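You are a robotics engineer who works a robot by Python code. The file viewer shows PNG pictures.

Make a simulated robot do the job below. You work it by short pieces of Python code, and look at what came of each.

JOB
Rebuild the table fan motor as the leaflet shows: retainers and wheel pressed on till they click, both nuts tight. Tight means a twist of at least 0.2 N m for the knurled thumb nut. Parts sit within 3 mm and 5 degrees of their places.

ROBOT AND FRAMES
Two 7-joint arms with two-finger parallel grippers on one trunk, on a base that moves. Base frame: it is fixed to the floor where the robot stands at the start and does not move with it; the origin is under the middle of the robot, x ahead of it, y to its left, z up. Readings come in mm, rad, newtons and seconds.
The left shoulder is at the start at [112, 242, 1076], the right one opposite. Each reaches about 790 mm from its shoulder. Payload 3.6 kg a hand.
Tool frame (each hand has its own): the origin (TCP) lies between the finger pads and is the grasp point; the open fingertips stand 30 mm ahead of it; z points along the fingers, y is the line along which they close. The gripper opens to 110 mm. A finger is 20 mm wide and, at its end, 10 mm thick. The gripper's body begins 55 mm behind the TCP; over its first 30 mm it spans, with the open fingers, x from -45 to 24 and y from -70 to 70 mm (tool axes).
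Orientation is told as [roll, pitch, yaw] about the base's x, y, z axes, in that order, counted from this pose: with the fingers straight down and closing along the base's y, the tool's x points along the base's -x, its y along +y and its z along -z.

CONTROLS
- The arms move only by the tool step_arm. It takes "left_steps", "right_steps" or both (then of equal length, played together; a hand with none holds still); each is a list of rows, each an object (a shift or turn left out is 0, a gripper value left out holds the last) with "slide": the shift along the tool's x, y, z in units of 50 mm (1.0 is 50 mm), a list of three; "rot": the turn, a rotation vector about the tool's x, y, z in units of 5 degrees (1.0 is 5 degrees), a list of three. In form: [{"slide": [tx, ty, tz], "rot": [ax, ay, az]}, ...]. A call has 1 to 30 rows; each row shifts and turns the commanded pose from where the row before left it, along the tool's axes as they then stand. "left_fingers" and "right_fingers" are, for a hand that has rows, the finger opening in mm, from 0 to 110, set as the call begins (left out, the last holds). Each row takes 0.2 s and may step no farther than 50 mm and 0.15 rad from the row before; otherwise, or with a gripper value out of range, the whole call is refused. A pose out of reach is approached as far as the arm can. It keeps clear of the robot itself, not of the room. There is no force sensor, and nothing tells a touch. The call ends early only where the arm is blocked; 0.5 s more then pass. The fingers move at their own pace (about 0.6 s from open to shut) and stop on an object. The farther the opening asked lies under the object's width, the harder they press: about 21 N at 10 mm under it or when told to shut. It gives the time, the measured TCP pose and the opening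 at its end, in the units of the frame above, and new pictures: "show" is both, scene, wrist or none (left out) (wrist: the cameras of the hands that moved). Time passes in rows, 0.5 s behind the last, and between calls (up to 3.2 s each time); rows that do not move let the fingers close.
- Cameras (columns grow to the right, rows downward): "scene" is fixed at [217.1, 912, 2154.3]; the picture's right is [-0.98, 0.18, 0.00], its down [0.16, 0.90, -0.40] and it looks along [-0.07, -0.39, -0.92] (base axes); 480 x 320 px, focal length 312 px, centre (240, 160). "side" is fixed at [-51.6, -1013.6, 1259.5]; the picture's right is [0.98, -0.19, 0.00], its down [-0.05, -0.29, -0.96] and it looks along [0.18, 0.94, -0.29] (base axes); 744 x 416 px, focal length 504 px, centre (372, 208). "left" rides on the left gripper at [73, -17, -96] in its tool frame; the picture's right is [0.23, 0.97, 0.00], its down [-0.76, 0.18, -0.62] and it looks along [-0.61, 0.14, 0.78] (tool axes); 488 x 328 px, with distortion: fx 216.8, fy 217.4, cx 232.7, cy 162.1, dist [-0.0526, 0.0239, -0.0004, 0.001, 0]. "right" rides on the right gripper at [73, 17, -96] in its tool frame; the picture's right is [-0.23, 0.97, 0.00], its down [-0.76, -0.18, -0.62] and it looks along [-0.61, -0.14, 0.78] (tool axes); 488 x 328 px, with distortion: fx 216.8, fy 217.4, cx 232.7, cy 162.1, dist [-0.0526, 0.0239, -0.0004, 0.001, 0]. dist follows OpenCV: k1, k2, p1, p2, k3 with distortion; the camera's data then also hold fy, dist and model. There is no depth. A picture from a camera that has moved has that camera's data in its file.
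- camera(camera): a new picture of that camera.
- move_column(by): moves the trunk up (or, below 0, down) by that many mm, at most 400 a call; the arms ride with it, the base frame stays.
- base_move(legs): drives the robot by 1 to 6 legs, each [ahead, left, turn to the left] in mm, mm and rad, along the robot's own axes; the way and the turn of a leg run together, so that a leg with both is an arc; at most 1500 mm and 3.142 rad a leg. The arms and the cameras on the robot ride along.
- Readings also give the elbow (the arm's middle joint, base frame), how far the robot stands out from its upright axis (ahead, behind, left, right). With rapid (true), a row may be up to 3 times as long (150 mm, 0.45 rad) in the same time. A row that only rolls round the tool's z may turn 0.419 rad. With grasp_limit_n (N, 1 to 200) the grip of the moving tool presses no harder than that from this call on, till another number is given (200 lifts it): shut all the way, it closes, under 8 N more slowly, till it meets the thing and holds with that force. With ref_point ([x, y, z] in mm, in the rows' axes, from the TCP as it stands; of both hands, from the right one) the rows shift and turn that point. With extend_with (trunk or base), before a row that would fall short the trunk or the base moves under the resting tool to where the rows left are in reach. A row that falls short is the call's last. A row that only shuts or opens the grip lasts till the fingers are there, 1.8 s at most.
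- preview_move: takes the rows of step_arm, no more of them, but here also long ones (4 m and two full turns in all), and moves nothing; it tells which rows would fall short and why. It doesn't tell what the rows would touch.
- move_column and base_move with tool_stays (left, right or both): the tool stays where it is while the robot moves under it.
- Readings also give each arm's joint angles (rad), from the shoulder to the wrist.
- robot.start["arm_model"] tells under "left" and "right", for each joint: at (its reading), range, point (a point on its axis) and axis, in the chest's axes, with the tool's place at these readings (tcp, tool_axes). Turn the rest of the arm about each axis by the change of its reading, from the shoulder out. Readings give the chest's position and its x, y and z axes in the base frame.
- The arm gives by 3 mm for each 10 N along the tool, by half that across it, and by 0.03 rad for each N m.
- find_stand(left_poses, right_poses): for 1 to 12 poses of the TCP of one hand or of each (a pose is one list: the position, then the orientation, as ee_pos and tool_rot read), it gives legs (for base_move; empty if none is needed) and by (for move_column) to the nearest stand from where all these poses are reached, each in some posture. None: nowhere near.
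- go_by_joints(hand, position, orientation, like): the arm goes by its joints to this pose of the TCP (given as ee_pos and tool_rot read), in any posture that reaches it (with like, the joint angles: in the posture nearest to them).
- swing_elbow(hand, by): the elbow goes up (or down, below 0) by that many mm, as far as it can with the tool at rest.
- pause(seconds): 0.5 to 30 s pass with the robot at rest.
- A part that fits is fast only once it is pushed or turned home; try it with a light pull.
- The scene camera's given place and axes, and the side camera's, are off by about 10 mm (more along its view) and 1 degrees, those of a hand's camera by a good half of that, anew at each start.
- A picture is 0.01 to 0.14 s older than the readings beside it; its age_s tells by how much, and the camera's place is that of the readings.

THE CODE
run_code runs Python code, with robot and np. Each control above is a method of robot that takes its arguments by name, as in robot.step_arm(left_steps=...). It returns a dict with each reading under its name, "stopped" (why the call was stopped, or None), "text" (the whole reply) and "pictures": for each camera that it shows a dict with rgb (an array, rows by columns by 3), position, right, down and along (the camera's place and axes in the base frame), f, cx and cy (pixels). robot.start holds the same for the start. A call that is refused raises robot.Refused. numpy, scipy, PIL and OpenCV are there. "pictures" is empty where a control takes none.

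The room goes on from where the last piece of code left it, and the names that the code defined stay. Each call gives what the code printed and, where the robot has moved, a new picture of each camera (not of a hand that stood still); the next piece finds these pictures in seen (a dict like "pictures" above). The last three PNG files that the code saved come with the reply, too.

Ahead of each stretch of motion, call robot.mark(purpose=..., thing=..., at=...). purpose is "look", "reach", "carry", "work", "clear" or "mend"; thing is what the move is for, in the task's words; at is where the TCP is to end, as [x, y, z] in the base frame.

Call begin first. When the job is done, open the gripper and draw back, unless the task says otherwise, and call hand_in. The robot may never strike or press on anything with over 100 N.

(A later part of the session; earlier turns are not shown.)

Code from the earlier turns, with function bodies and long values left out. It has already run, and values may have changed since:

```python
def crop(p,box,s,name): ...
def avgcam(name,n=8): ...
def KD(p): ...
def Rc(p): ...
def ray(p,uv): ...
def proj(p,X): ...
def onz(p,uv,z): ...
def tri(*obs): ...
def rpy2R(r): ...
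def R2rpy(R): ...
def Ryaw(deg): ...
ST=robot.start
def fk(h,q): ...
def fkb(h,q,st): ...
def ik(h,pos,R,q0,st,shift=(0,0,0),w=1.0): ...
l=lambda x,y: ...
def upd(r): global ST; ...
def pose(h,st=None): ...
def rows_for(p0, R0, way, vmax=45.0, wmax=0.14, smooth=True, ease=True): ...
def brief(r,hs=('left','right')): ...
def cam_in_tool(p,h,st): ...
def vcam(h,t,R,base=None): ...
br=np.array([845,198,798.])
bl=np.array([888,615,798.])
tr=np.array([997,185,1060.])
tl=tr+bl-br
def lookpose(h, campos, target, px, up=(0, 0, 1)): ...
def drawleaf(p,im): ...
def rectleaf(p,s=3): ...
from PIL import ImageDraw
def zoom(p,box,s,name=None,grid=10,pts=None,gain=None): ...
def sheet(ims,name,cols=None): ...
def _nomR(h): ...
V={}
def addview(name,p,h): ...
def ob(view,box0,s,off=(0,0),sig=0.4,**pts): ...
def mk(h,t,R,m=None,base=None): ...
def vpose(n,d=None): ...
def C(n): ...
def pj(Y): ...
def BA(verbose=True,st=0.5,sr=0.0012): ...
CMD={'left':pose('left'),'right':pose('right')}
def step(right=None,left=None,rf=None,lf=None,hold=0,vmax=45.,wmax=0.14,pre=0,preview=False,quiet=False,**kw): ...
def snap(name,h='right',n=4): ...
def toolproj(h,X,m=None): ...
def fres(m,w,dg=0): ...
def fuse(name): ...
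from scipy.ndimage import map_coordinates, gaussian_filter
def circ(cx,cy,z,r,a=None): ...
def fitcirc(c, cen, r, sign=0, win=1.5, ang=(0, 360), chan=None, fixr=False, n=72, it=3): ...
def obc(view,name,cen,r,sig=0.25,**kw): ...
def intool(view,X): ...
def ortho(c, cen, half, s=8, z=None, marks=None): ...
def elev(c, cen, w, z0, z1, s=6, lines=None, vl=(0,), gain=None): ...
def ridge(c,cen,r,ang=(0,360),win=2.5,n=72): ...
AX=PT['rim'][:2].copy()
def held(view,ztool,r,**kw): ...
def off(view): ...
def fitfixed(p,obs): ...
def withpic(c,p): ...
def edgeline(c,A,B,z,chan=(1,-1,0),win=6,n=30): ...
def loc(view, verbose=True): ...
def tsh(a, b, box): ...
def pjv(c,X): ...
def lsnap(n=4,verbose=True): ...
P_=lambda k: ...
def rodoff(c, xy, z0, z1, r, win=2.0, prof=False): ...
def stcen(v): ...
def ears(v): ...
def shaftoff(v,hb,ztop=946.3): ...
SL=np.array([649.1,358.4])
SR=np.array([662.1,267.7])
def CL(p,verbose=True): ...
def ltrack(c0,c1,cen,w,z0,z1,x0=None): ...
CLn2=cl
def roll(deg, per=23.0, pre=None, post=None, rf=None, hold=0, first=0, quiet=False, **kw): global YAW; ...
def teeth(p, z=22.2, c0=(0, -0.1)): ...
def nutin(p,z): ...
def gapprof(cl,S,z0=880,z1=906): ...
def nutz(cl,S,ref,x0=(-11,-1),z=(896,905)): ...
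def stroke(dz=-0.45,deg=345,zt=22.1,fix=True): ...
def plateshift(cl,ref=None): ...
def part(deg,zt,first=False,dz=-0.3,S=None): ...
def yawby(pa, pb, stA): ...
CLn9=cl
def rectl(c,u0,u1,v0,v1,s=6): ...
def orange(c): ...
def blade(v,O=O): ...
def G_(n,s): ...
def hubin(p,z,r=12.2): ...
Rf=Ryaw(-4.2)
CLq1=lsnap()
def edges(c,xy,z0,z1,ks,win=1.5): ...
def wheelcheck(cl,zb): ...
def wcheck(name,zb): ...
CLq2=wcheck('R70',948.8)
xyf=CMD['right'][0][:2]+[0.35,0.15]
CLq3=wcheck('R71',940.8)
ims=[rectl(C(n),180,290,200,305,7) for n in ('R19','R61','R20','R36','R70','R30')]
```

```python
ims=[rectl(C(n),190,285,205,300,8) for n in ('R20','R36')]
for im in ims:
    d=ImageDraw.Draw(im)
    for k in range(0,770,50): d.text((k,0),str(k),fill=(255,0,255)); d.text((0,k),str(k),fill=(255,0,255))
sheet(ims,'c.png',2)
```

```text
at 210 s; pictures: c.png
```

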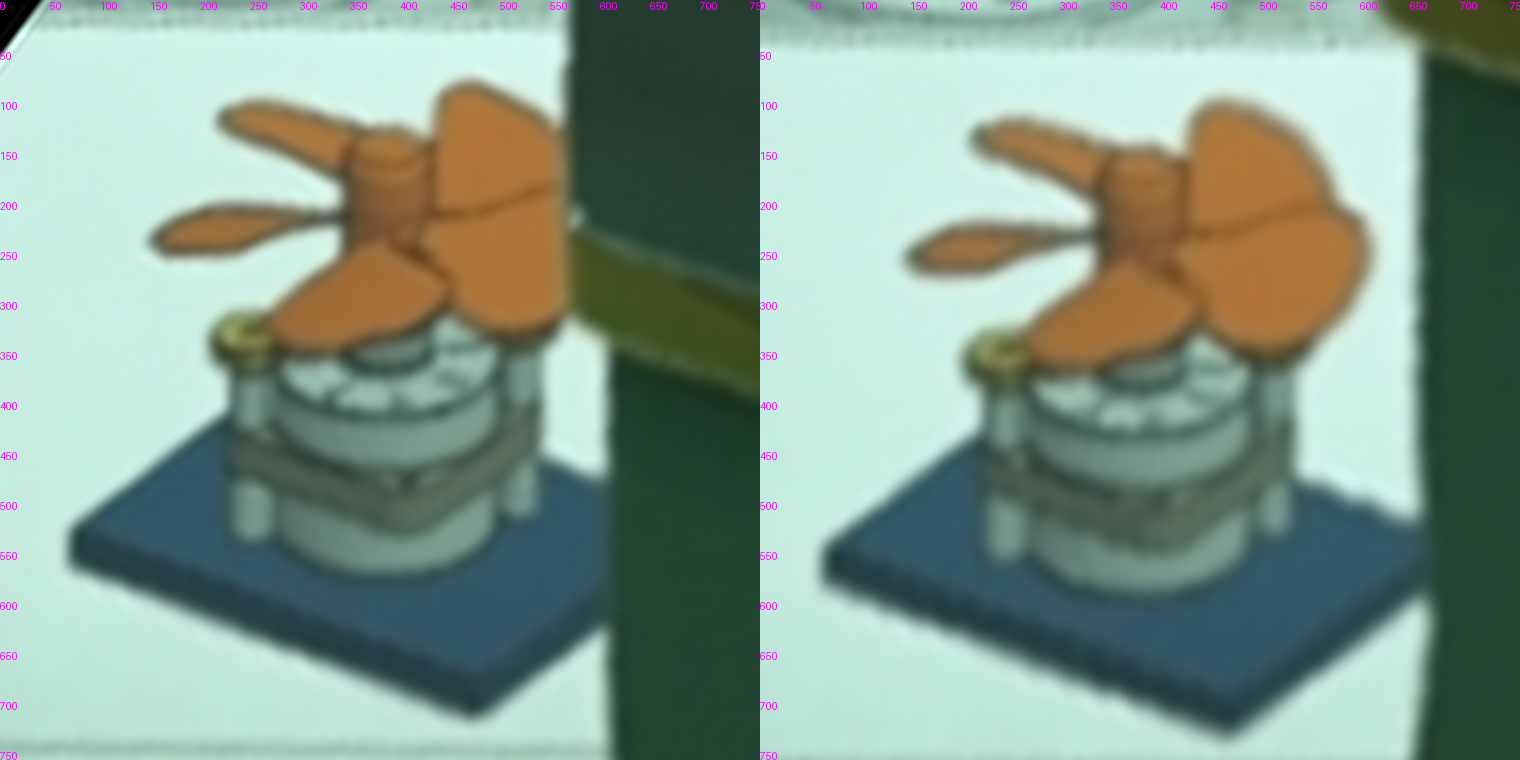

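```python
def zedge(cl,x0,x1,z0,z1,chan=(1,0,-1),sign=0):
    d=np.r_[AX-cl['position'][:2],0]; d/=np.linalg.norm(d); e=np.array([d[1],-d[0],0])
    k=np.linspace(x0,x1,15); zz=np.arange(z0,z1,0.05)
    m=pjv(cl,np.r_[AX,0]+k[None,:,None]*e+zz[:,None,None]*np.array([0,0,1.]))
    I=map_coordinates(cl['rgb'].astype(float)@np.array(chan,float),[m[...,1],m[...,0]],order=3).mean(1)
    G=np.gradient(gaussian_filter(I,6,mode='nearest')); G=np.abs(G) if sign==0 else G*sign
    return round(float(zz[G.argmax()]),2)
def wz(cl,zb,ztcp=None):
    ztcp=CMD['right'][0][2] if ztcp is None else ztcp
    return dict(hub_bottom=zedge(cl,-13,-7,zb-5,zb+7,sign=1),hub_top=zedge(cl,-13,-11.5,zb+35,zb+48,sign=-1),finger_step=zedge(cl,-5,8,ztcp-5,ztcp+9,chan=(0,1,0)),cmd=round(ztcp,2))
print(wz(CLq1,957,1012),wz(CLq2,949,1003.5),wz(CLq3,940.5,995.5),sep='\n')
robot.mark(purpose="work",thing="fan wheel",at=[float(xyf[0]),float(xyf[1]),975.])
xyf=xyf+[0.05,0.2]
step(right=[(np.r_[xyf,982.],Rf,4.5)])
CLq4=lsnap(); print(wz(CLq4,927)); p=avgcam('right',3); print(hubin(p,13.6))
sheet([elev(CLq3,AX,45,890,1010,6),elev(CLq4,AX,45,890,1010,6)],'a.png')
```

```text
{'hub_bottom': 957.0, 'hub_top': 998.75, 'finger_step': 1015.3, 'cmd': 1012}
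{'hub_bottom': 948.75, 'hub_top': 989.15, 'finger_step': 1006.35, 'cmd': 1003.5}
{'hub_bottom': 939.95, 'hub_top': 982.8, 'finger_step': 996.7, 'cmd': 995.5}
right 4 rows [654.9 313.7 982.9] [-0.1  0.2 -4.3] err [-1.   1.5  0.9] [-1.  3. -2.] gap 28.7 q [ 2.22  0.17 -1.7   1.65 -1.76  1.8  -2.19] t 211.4 
left drift (array([0.04, 0.04]), 0.992)
{'hub_bottom': 925.7, 'hub_top': 968.8, 'finger_step': 981.9, 'cmd': np.float64(982.0)}
(array([-0.36, -0.23, 13.6 ]), np.float64(12.17), np.float64(0.53))
at 211 s; pictures: scene, right, side, a.png
```

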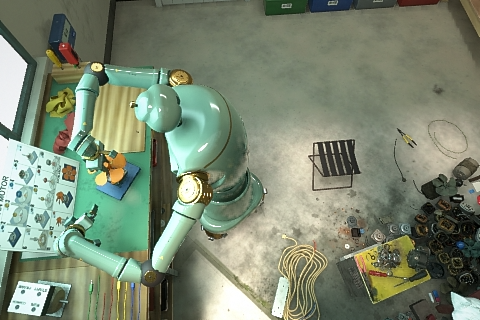

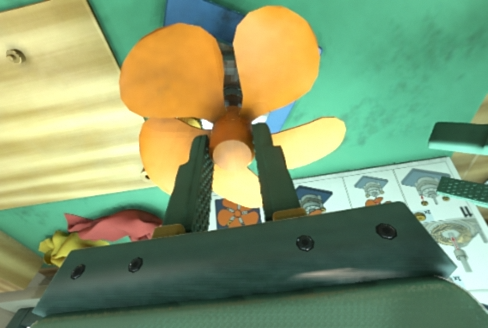

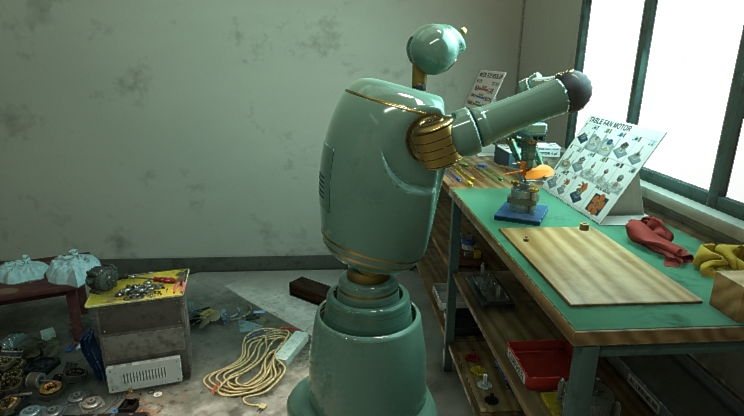

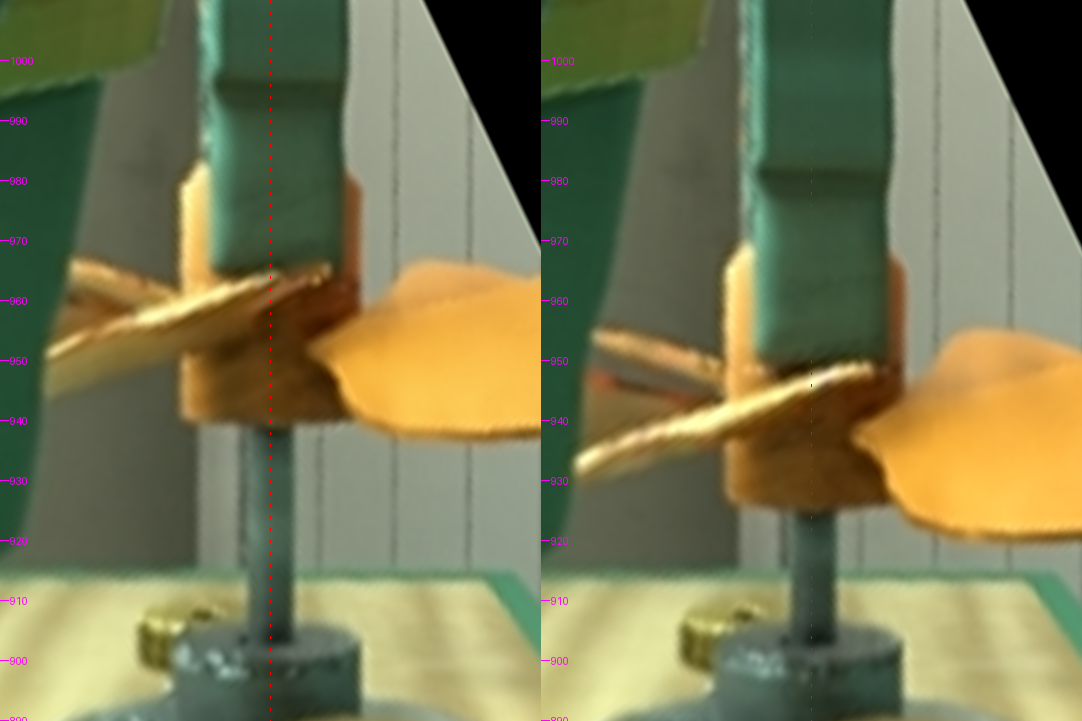

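```python
PR=[]
def press(z,zb=None):
    step(right=[(np.r_[xyf,z],Rf,3.5)],quiet=True)
    cl=lsnap(4,False); p=avgcam('right',3); zb=PR[-1][1]['hub_bottom']-1 if PR else 923
    w=wz(cl,zb,max(z,zb+55)); w['cmd']=z; PR.append((cl,w,p))
    print(w,'free would be',round(925.7-(982-z)*1.05,2),'tcp',ST['right_ee_pos'],'gap',ST['right_finger_gap'],'hubin',hubin(p,13.6)[0],'stator',ltrack(CLn2,cl,AX,50,842,865,(-50,-30))[0]); return w
for z in (978.,975.):
    w=press(z)
sheet([elev(q[0],AX,45,890,1000,6) for q in PR[-2:]],'a.png')
```

```text
{'hub_bottom': 924.35, 'hub_top': 968.05, 'finger_step': 980.2, 'cmd': 978.0} free would be 921.5 tcp [656.0, 313.0, 980.5] gap 28.7 hubin [-0.35 -0.22 13.6 ] stator [0.17 0.17]
{'hub_bottom': 923.5, 'hub_top': 964.15, 'finger_step': 979.3, 'cmd': 975.0} free would be 918.35 tcp [655.5, 313.4, 979.4] gap 28.7 hubin [-0.4  -0.25 13.6 ] stator [0.   0.17]
at 212 s; pictures: scene, side, a.png
```

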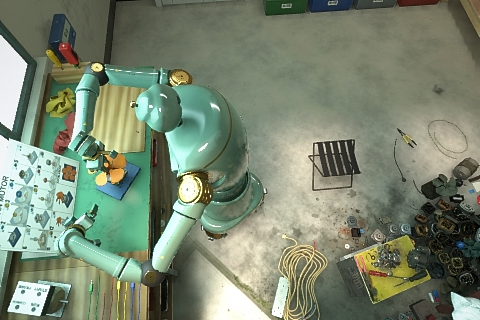

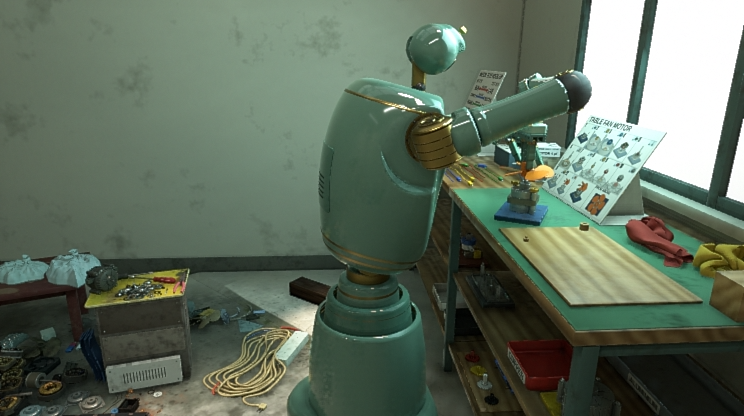

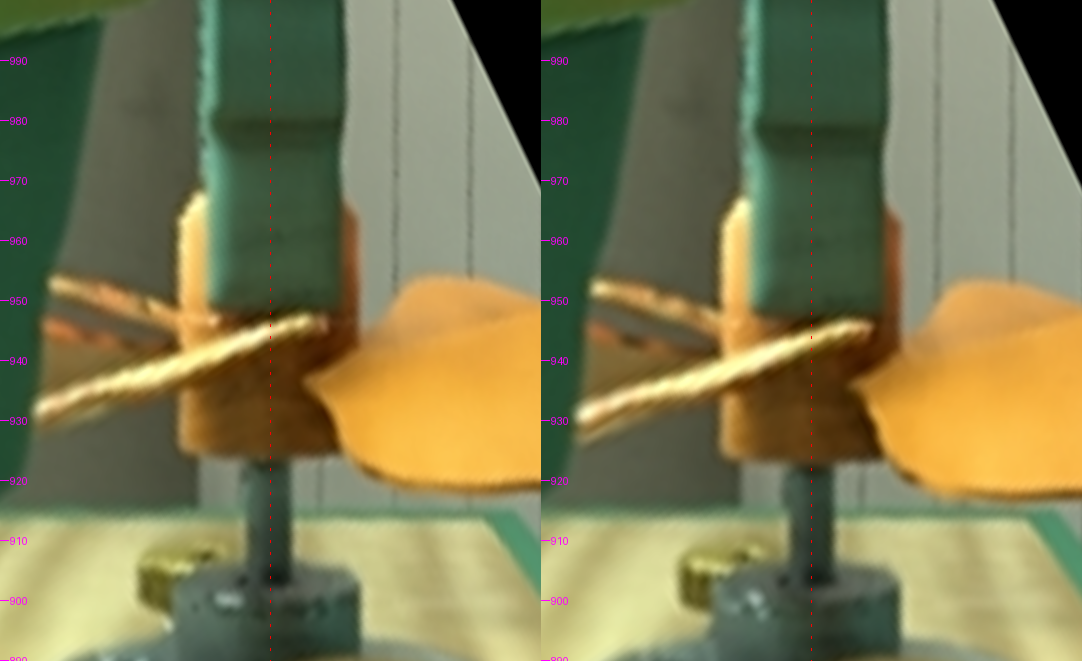

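```python
w=press(972.5)
sheet([elev(q[0],AX,45,890,1000,6) for q in PR[-2:]],'a.png')
```

```text
{'hub_bottom': 923.45, 'hub_top': 966.65, 'finger_step': 979.3, 'cmd': 972.5} free would be 915.73 tcp [655.8, 313.6, 979.4] gap 28.7 hubin [-0.28 -0.18 13.6 ] stator [0.17 0.17]
at 213 s; pictures: scene, side, a.png
```

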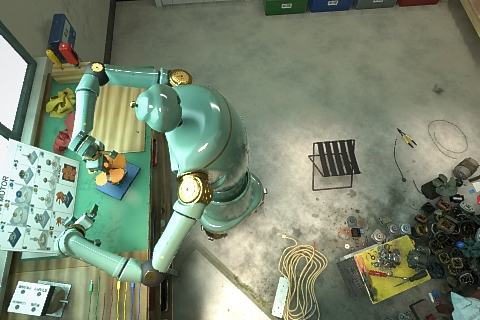

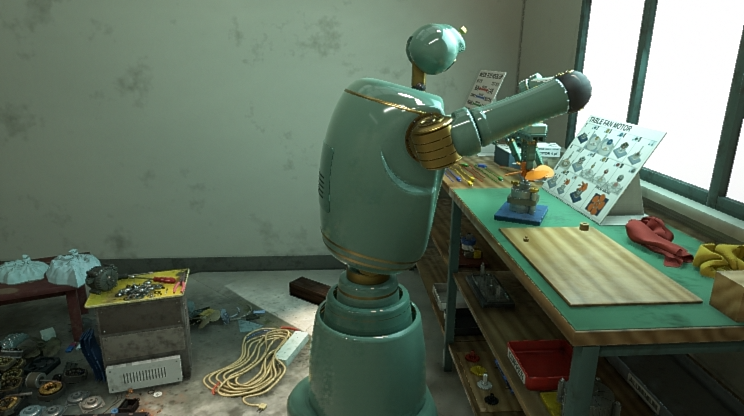

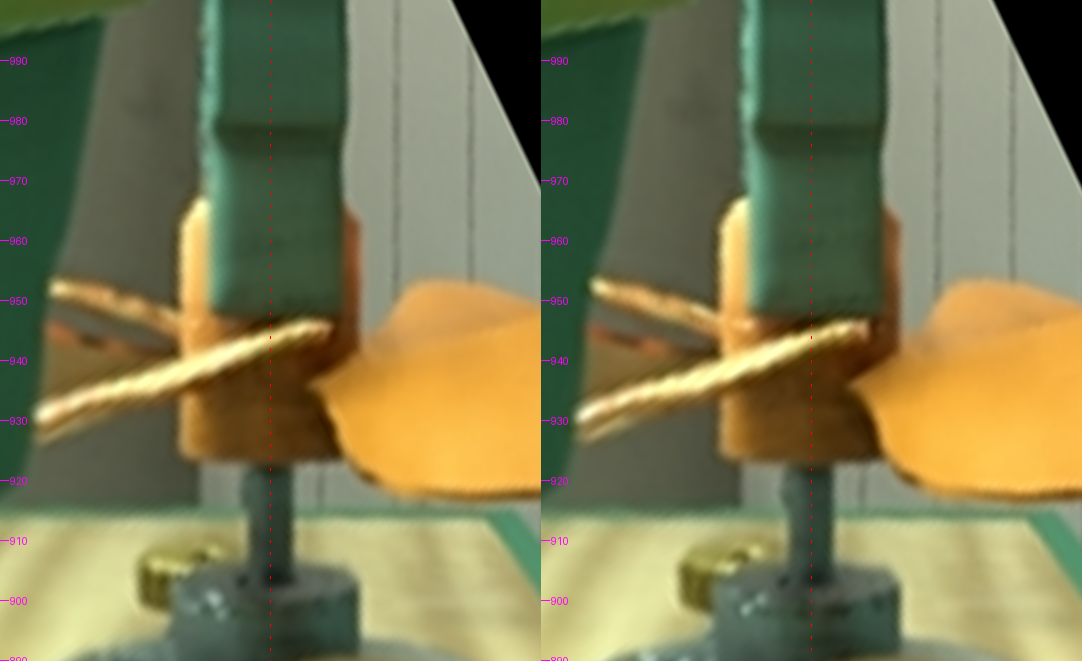

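```python
step(right=[(np.r_[xyf,980.],Rf,4),(np.r_[xyf,983.],Rf,3)],quiet=True,hold=1)
cl=lsnap(4,False); p=avgcam('right',3); w=wz(cl,924); PR.append((cl,w,p))
print(w,'free would be',925.7+1.05,'tcp',ST['right_ee_pos'],'hubin',hubin(p,13.6)[0],'stator',ltrack(CLn2,cl,AX,50,842,865,(-50,-30))[0])
sheet([elev(q[0],AX,45,890,1000,6) for q in PR[-2:]],'a.png')
```

```text
{'hub_bottom': 924.65, 'hub_top': 968.15, 'finger_step': 980.7, 'cmd': np.float64(983.0)} free would be 926.75 tcp [654.8, 315.6, 981.9] hubin [-0.56 -0.17 13.6 ] stator [0.17 0.  ]
at 214 s; pictures: scene, side, a.png
```

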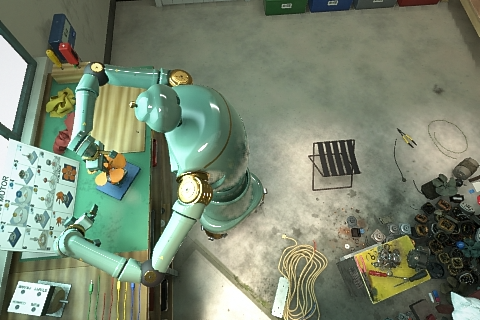

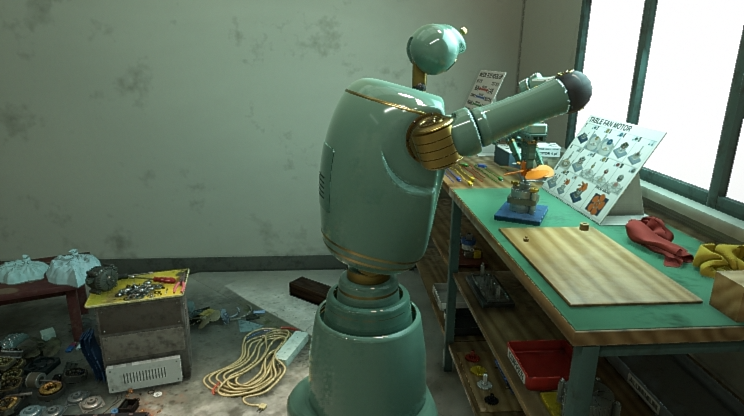

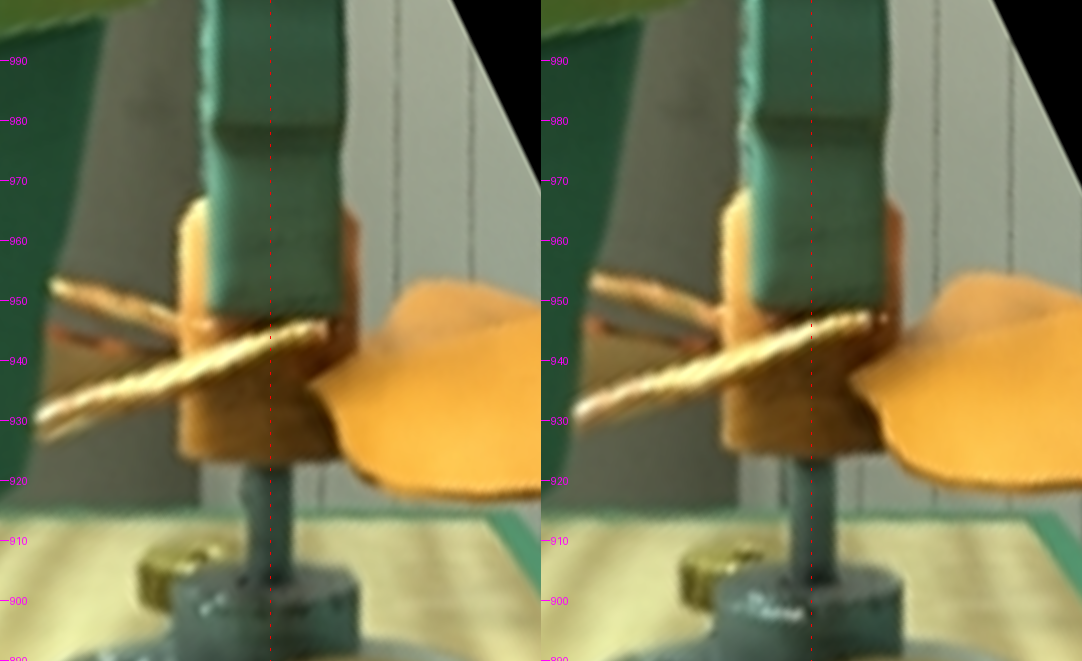

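```python
step(right=[(np.r_[xyf,979.6],Rf,4)],quiet=True)
cl=lsnap(4,False); p=avgcam('right',3); w=wz(cl,923.5); PR.append((cl,w,p))
print(w,'free would be',925.7-2.4*1.05,'tcp',ST['right_ee_pos'],'hubin',hubin(p,13.6)[0],'stator',ltrack(CLn2,cl,AX,50,842,865,(-50,-30))[0])
sheet([elev(q[0],AX,45,890,1000,6) for q in PR[-2:]],'a.png')
```

```text
{'hub_bottom': 923.45, 'hub_top': 966.45, 'finger_step': 979.45, 'cmd': np.float64(979.6)} free would be 923.1800000000001 tcp [657.3, 313.7, 979.3] hubin [-0.53 -0.17 13.6 ] stator [0.17 0.  ]
at 214 s; pictures: scene, side, a.png
```

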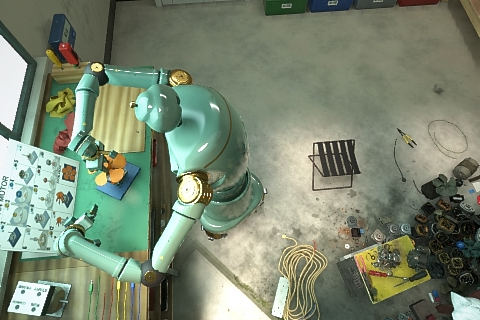

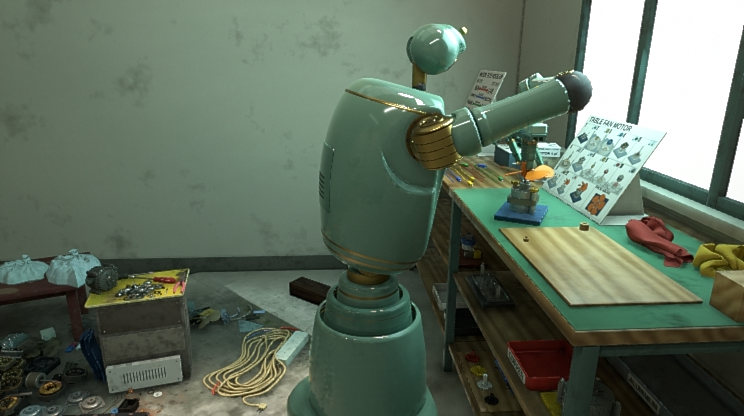

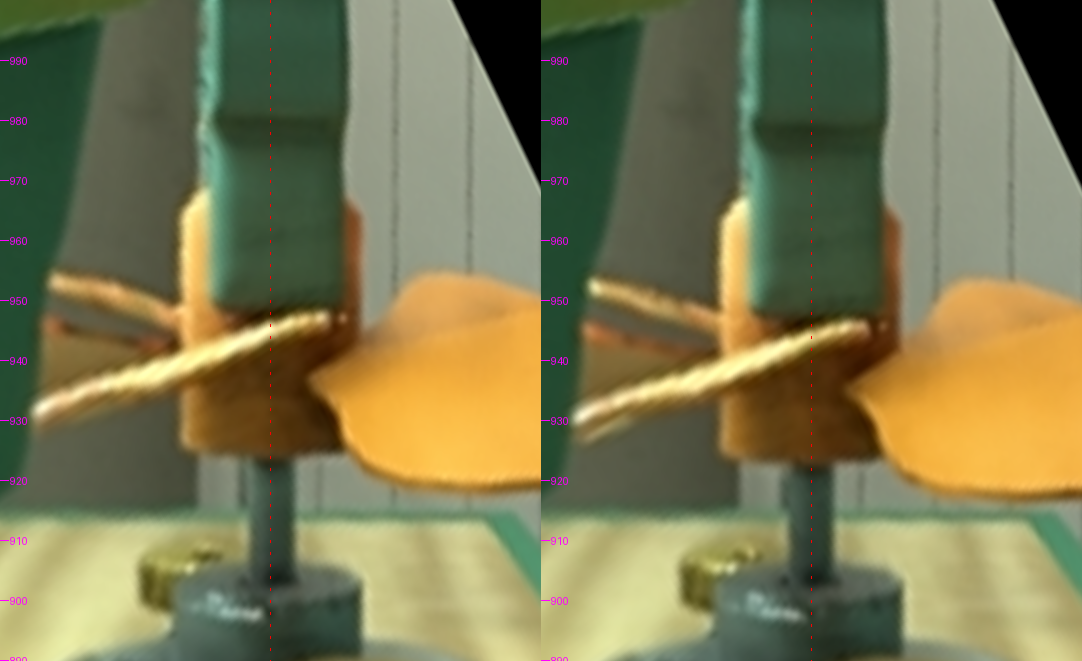

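```python
pl,Rl=CMD['left']; print(pl,Rl.round(2)); print('leaflet',tl.round(),tr.round(),bl.round(),br.round())
nrm=np.cross(tr-tl,bl-tl); nrm/=np.linalg.norm(nrm); nrm*=np.sign(nrm[2]); print(nrm)
pts=np.array([[x,y,z] for x in(-10,10) for y in(-65,65) for z in(30,-40)]+[[x,y,z] for x in(-45,24) for y in(-70,70) for z in(-55,-85)])
for d in ([0,0,0],[-10,70,50]):
    W=pl+d+pts@Rl.T; print(d,'to leaflet',((W-tl)@nrm).min().round(),'to axis',np.hypot(*(W[:,:2]-AX).T).min().round(),'low',W[:,2].min().round())
step(right=[(np.r_[xyf,1030.],Rf,30),(np.array([630.,215,1075]),Rf)],left=[(pl+[-10,70,50],Rl,25)],preview=True)
```

```text
[762. 510. 938.] [[-0.47  0.88  0.11]
 [ 0.62  0.42 -0.66]
 [-0.63 -0.24 -0.74]]
leaflet [1040.  602. 1060.] [ 997.  185. 1060.] [888. 615. 798.] [845. 198. 798.]
[-0.85965323  0.0886453   0.50312855]
[0, 0, 0] to leaflet 98.0 to axis 155.0 low 894.0
[-10, 70, 50] to leaflet 138.0 to axis 219.0 low 944.0
5 rows: every row is in reach
at 214 s; pictures: scene, side
```

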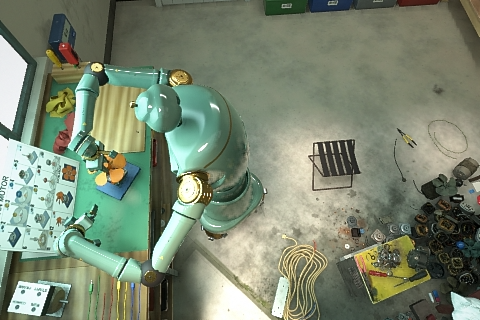

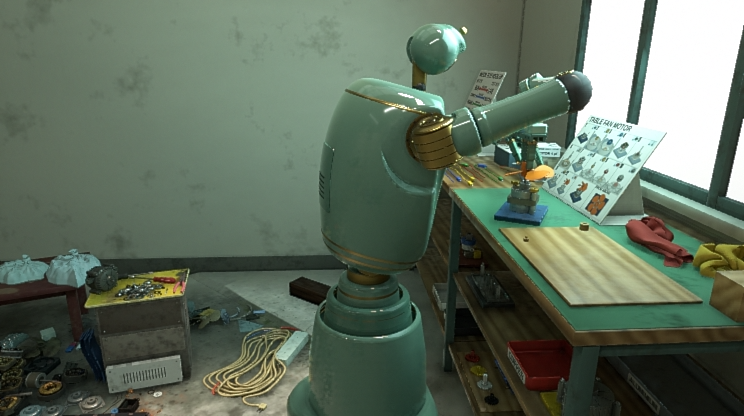

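```python
robot.mark(purpose="clear",thing="fan wheel",at=[float(xyf[0]),float(xyf[1]),1045.])
step(right=[(np.r_[xyf,1045.],Rf,30)],rf=46,pre=2)
cl=lsnap(); print(wz(cl,923.5)); wheelcheck(cl,925)
snap('R72'); fuse('R72'); c=C('R72')
print(fitcirc(c,np.r_[AX,966.6],12.2,win=2,chan=(0,0,1)))
sheet([elev(cl,AX,90,800,1000,4),ortho(c,np.r_[AX,941.],100,4)],'a.png')
```

```text
right 5 rows [ 656.7  314.4 1045.8] [-0.1  0.2 -4.3] err [0.8 2.2 0.8] [-1.  4. -2.] gap 45.5 q [ 2.34  0.16 -1.67  1.56 -1.69  1.91 -2.31] t 216.6 
left drift (array([ 0.11, -0.  ]), 0.991)
{'hub_bottom': 923.45, 'hub_top': 965.7, 'finger_step': 1050.0, 'cmd': np.float64(1045.0)}
left cam: hub low [-15.3] [13.5] hub high [-15.25] [14.6] shaft [-5.35, 3.7] e [-0.99  0.13  0.  ]
R72 (array([-0.23, -2.4 , -0.02]), array([-2.5, -0.8,  0.2]))
(array([657.12088545, 312.81531955, 966.6       ]), np.float64(12.457074170287939), np.float64(0.3953768855235012), np.float64(0.9722222222222222))
at 217 s; pictures: scene, right, side, a.png
```

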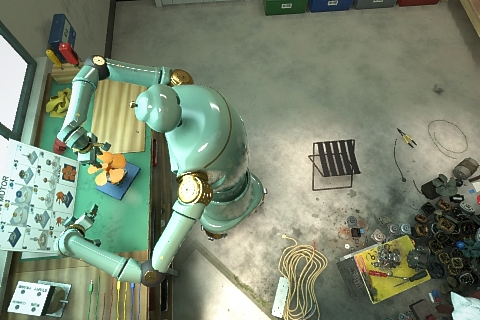

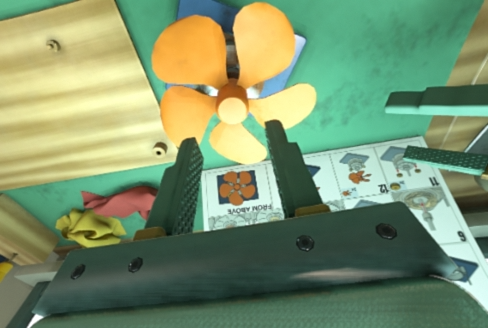

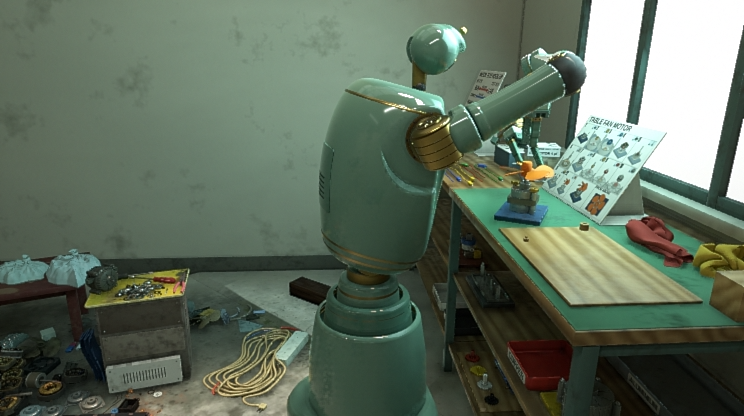

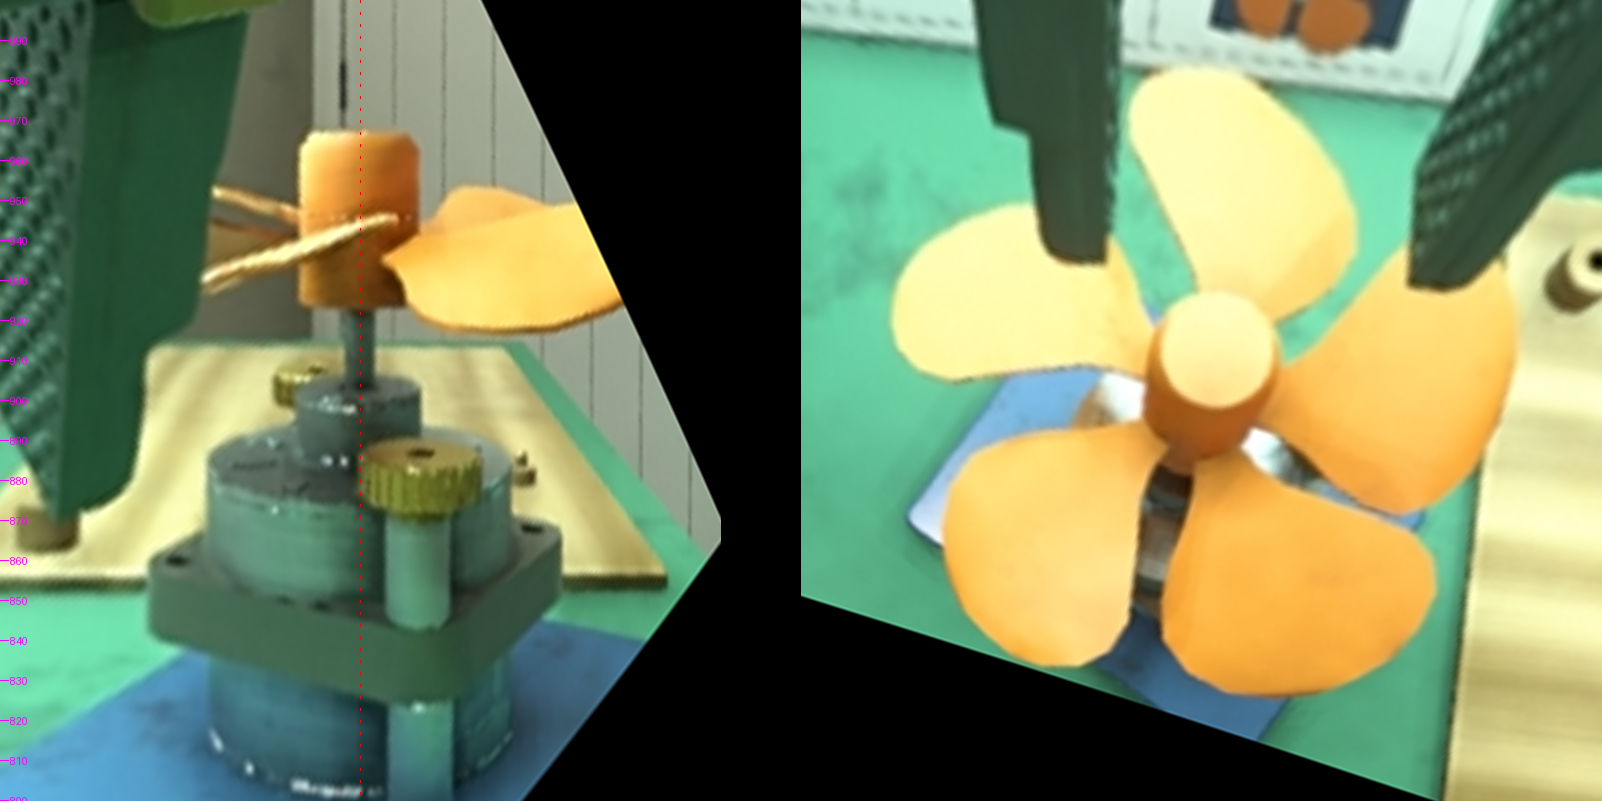

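```python
sheet([elev(cl,SL,25,875,915,10,lines=[(SL[0],SL[1],898.5,13)]),elev(cl,SR,25,875,915,10,lines=[(SR[0],SR[1],898.5,13)])],'a.png')
print('first nut vs when tightened',nutz(cl,SL,CLn9))
robot.mark(purpose="clear",thing="table fan motor",at=[635.,170.,1080.])
pl,Rl=CMD['left']
step(right=[(np.array([635.,170,1080]),Rf,38)],left=[(pl+[-10,70,50],Rl,22)],rf=70)
S1=avgcam('scene',4); D1=avgcam('side',4)
S0_=robot.start['pictures']['scene']; D0_=robot.start['pictures']['side']
sheet([zoom(S0_,(0,0,200,320),3,grid=0),zoom(S1,(0,0,200,320),3,grid=0)],'b.png')
sheet([zoom(D0_,(420,80,744,340),3,grid=0),zoom(D1,(420,80,744,340),3,grid=0)],'c.png')
```

```text
first nut vs when tightened (np.float64(-0.16), np.float64(0.999))
right 4 rows [ 635.4  172.7 1080.1] [-0.1  0.3 -4.3] err [0.4 2.7 0.1] [-1.  5. -2.] gap 69.8 q [ 2.47  0.59 -1.7   1.86 -1.67  2.02 -2.48] t 218.0 
left 4 rows [751.  579.8 988.4] [-18. -39. -53.] err [-1.  -0.2  0.4] [1. 0. 0.] gap 110.0 q [ 1.47  1.04 -0.88  1.59  2.52 -1.78  0.06] t 218.0
at 218 s; pictures: scene, right, left, side, a.png, b.png, c.png
```

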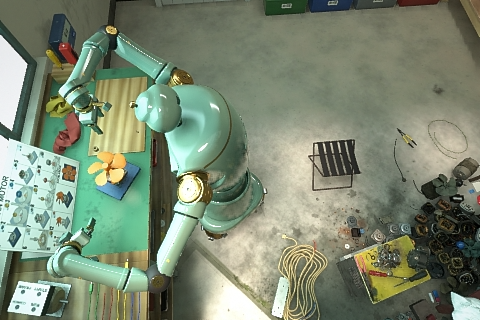

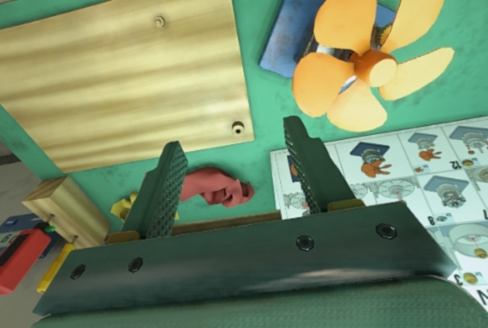

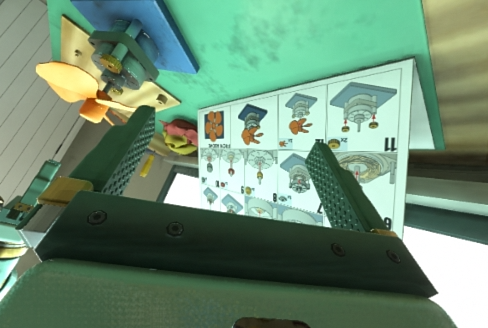

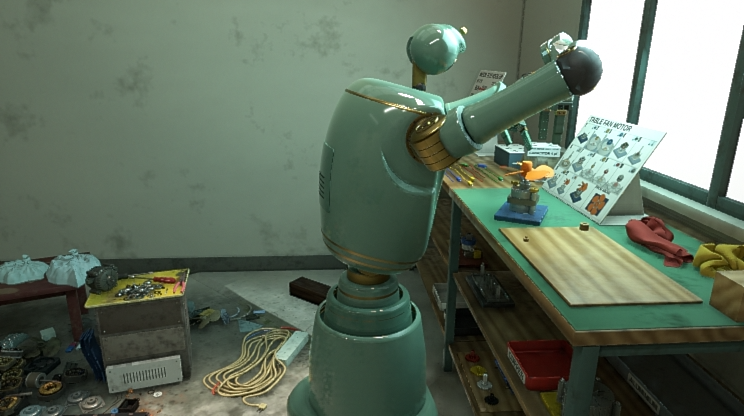

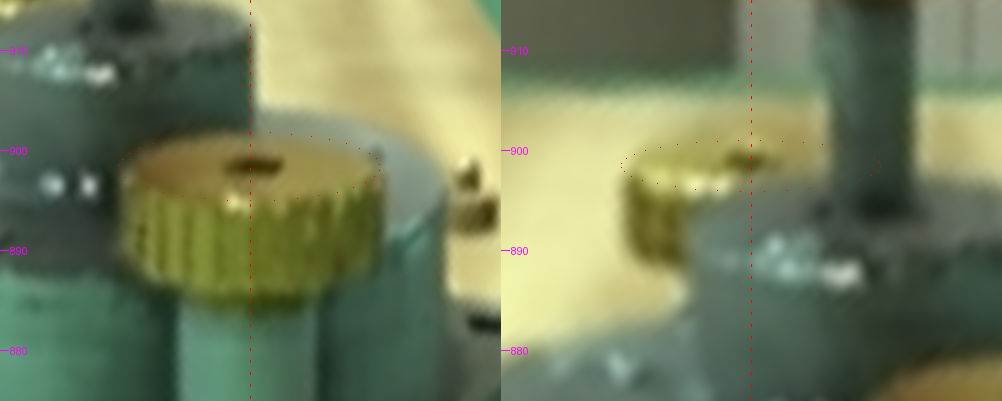

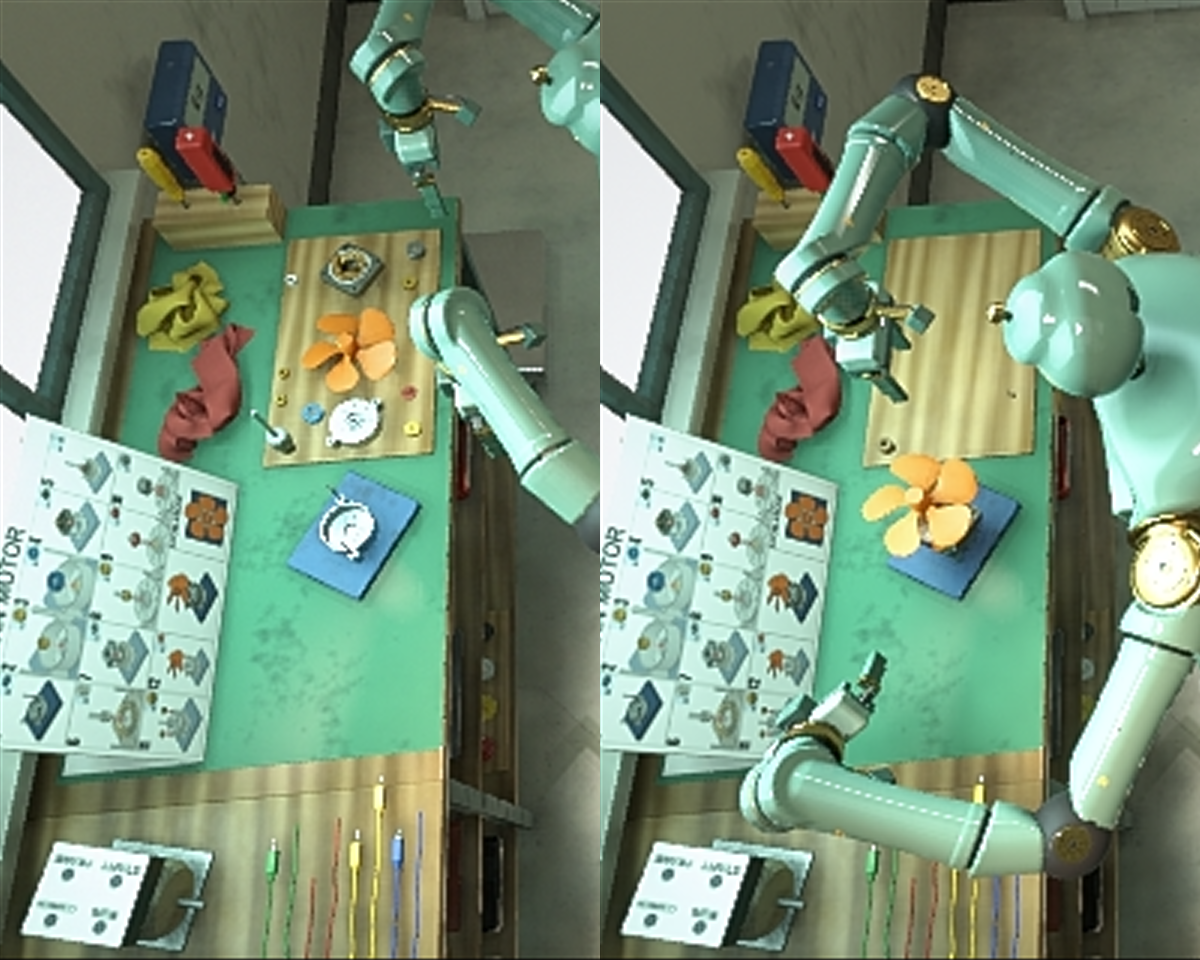

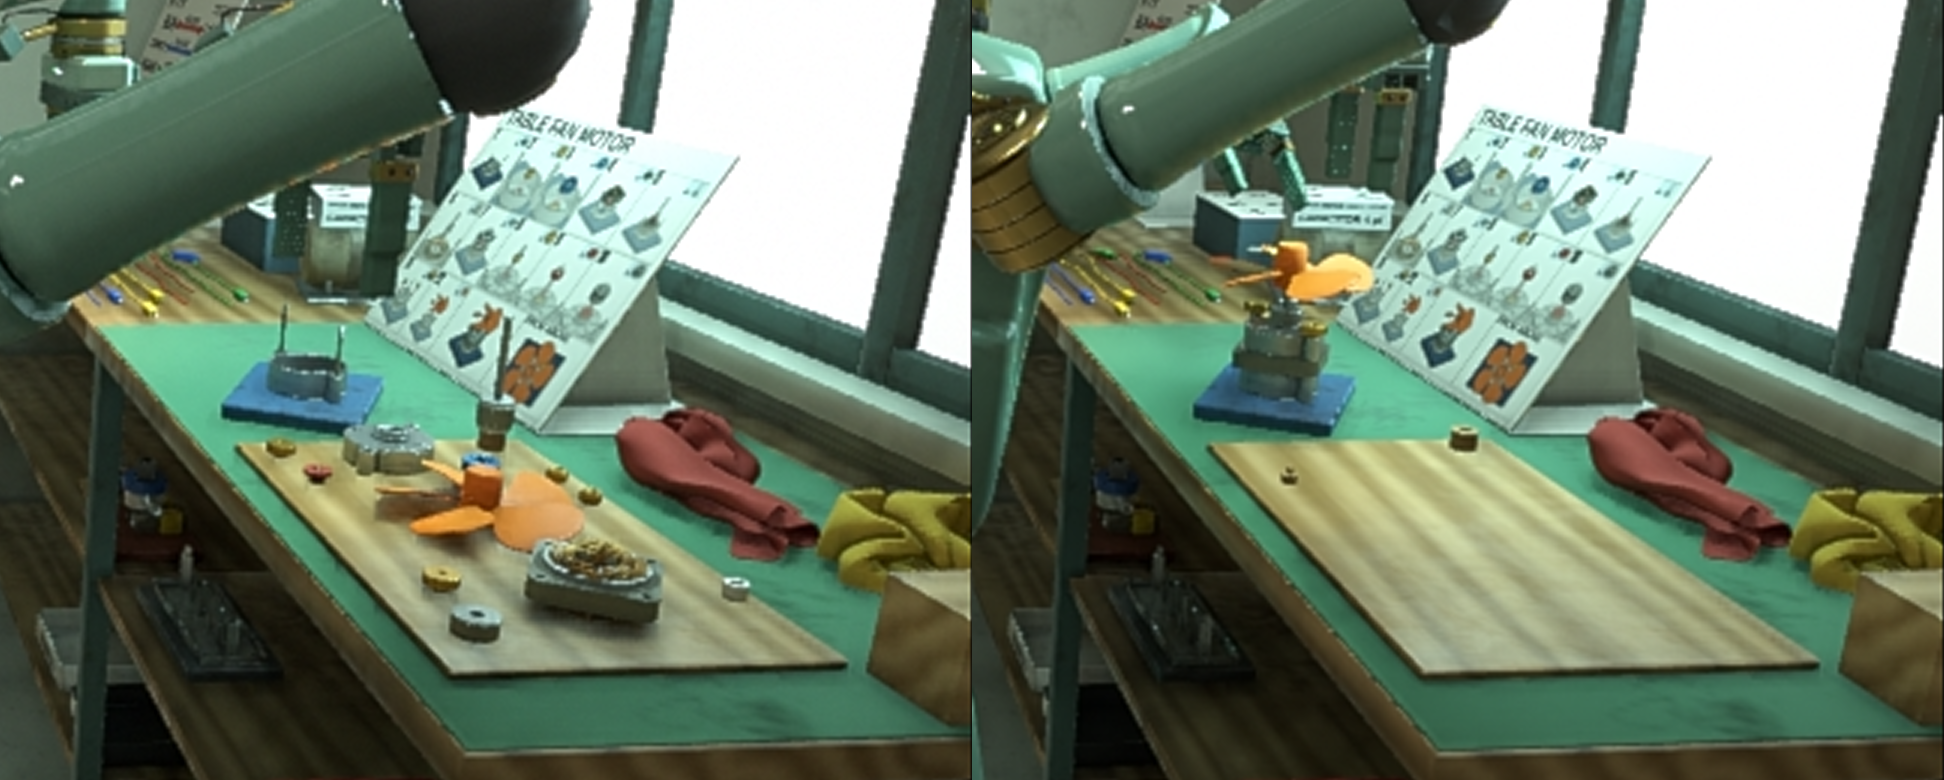

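Request:
hand_in()

```text
Handed in.
```

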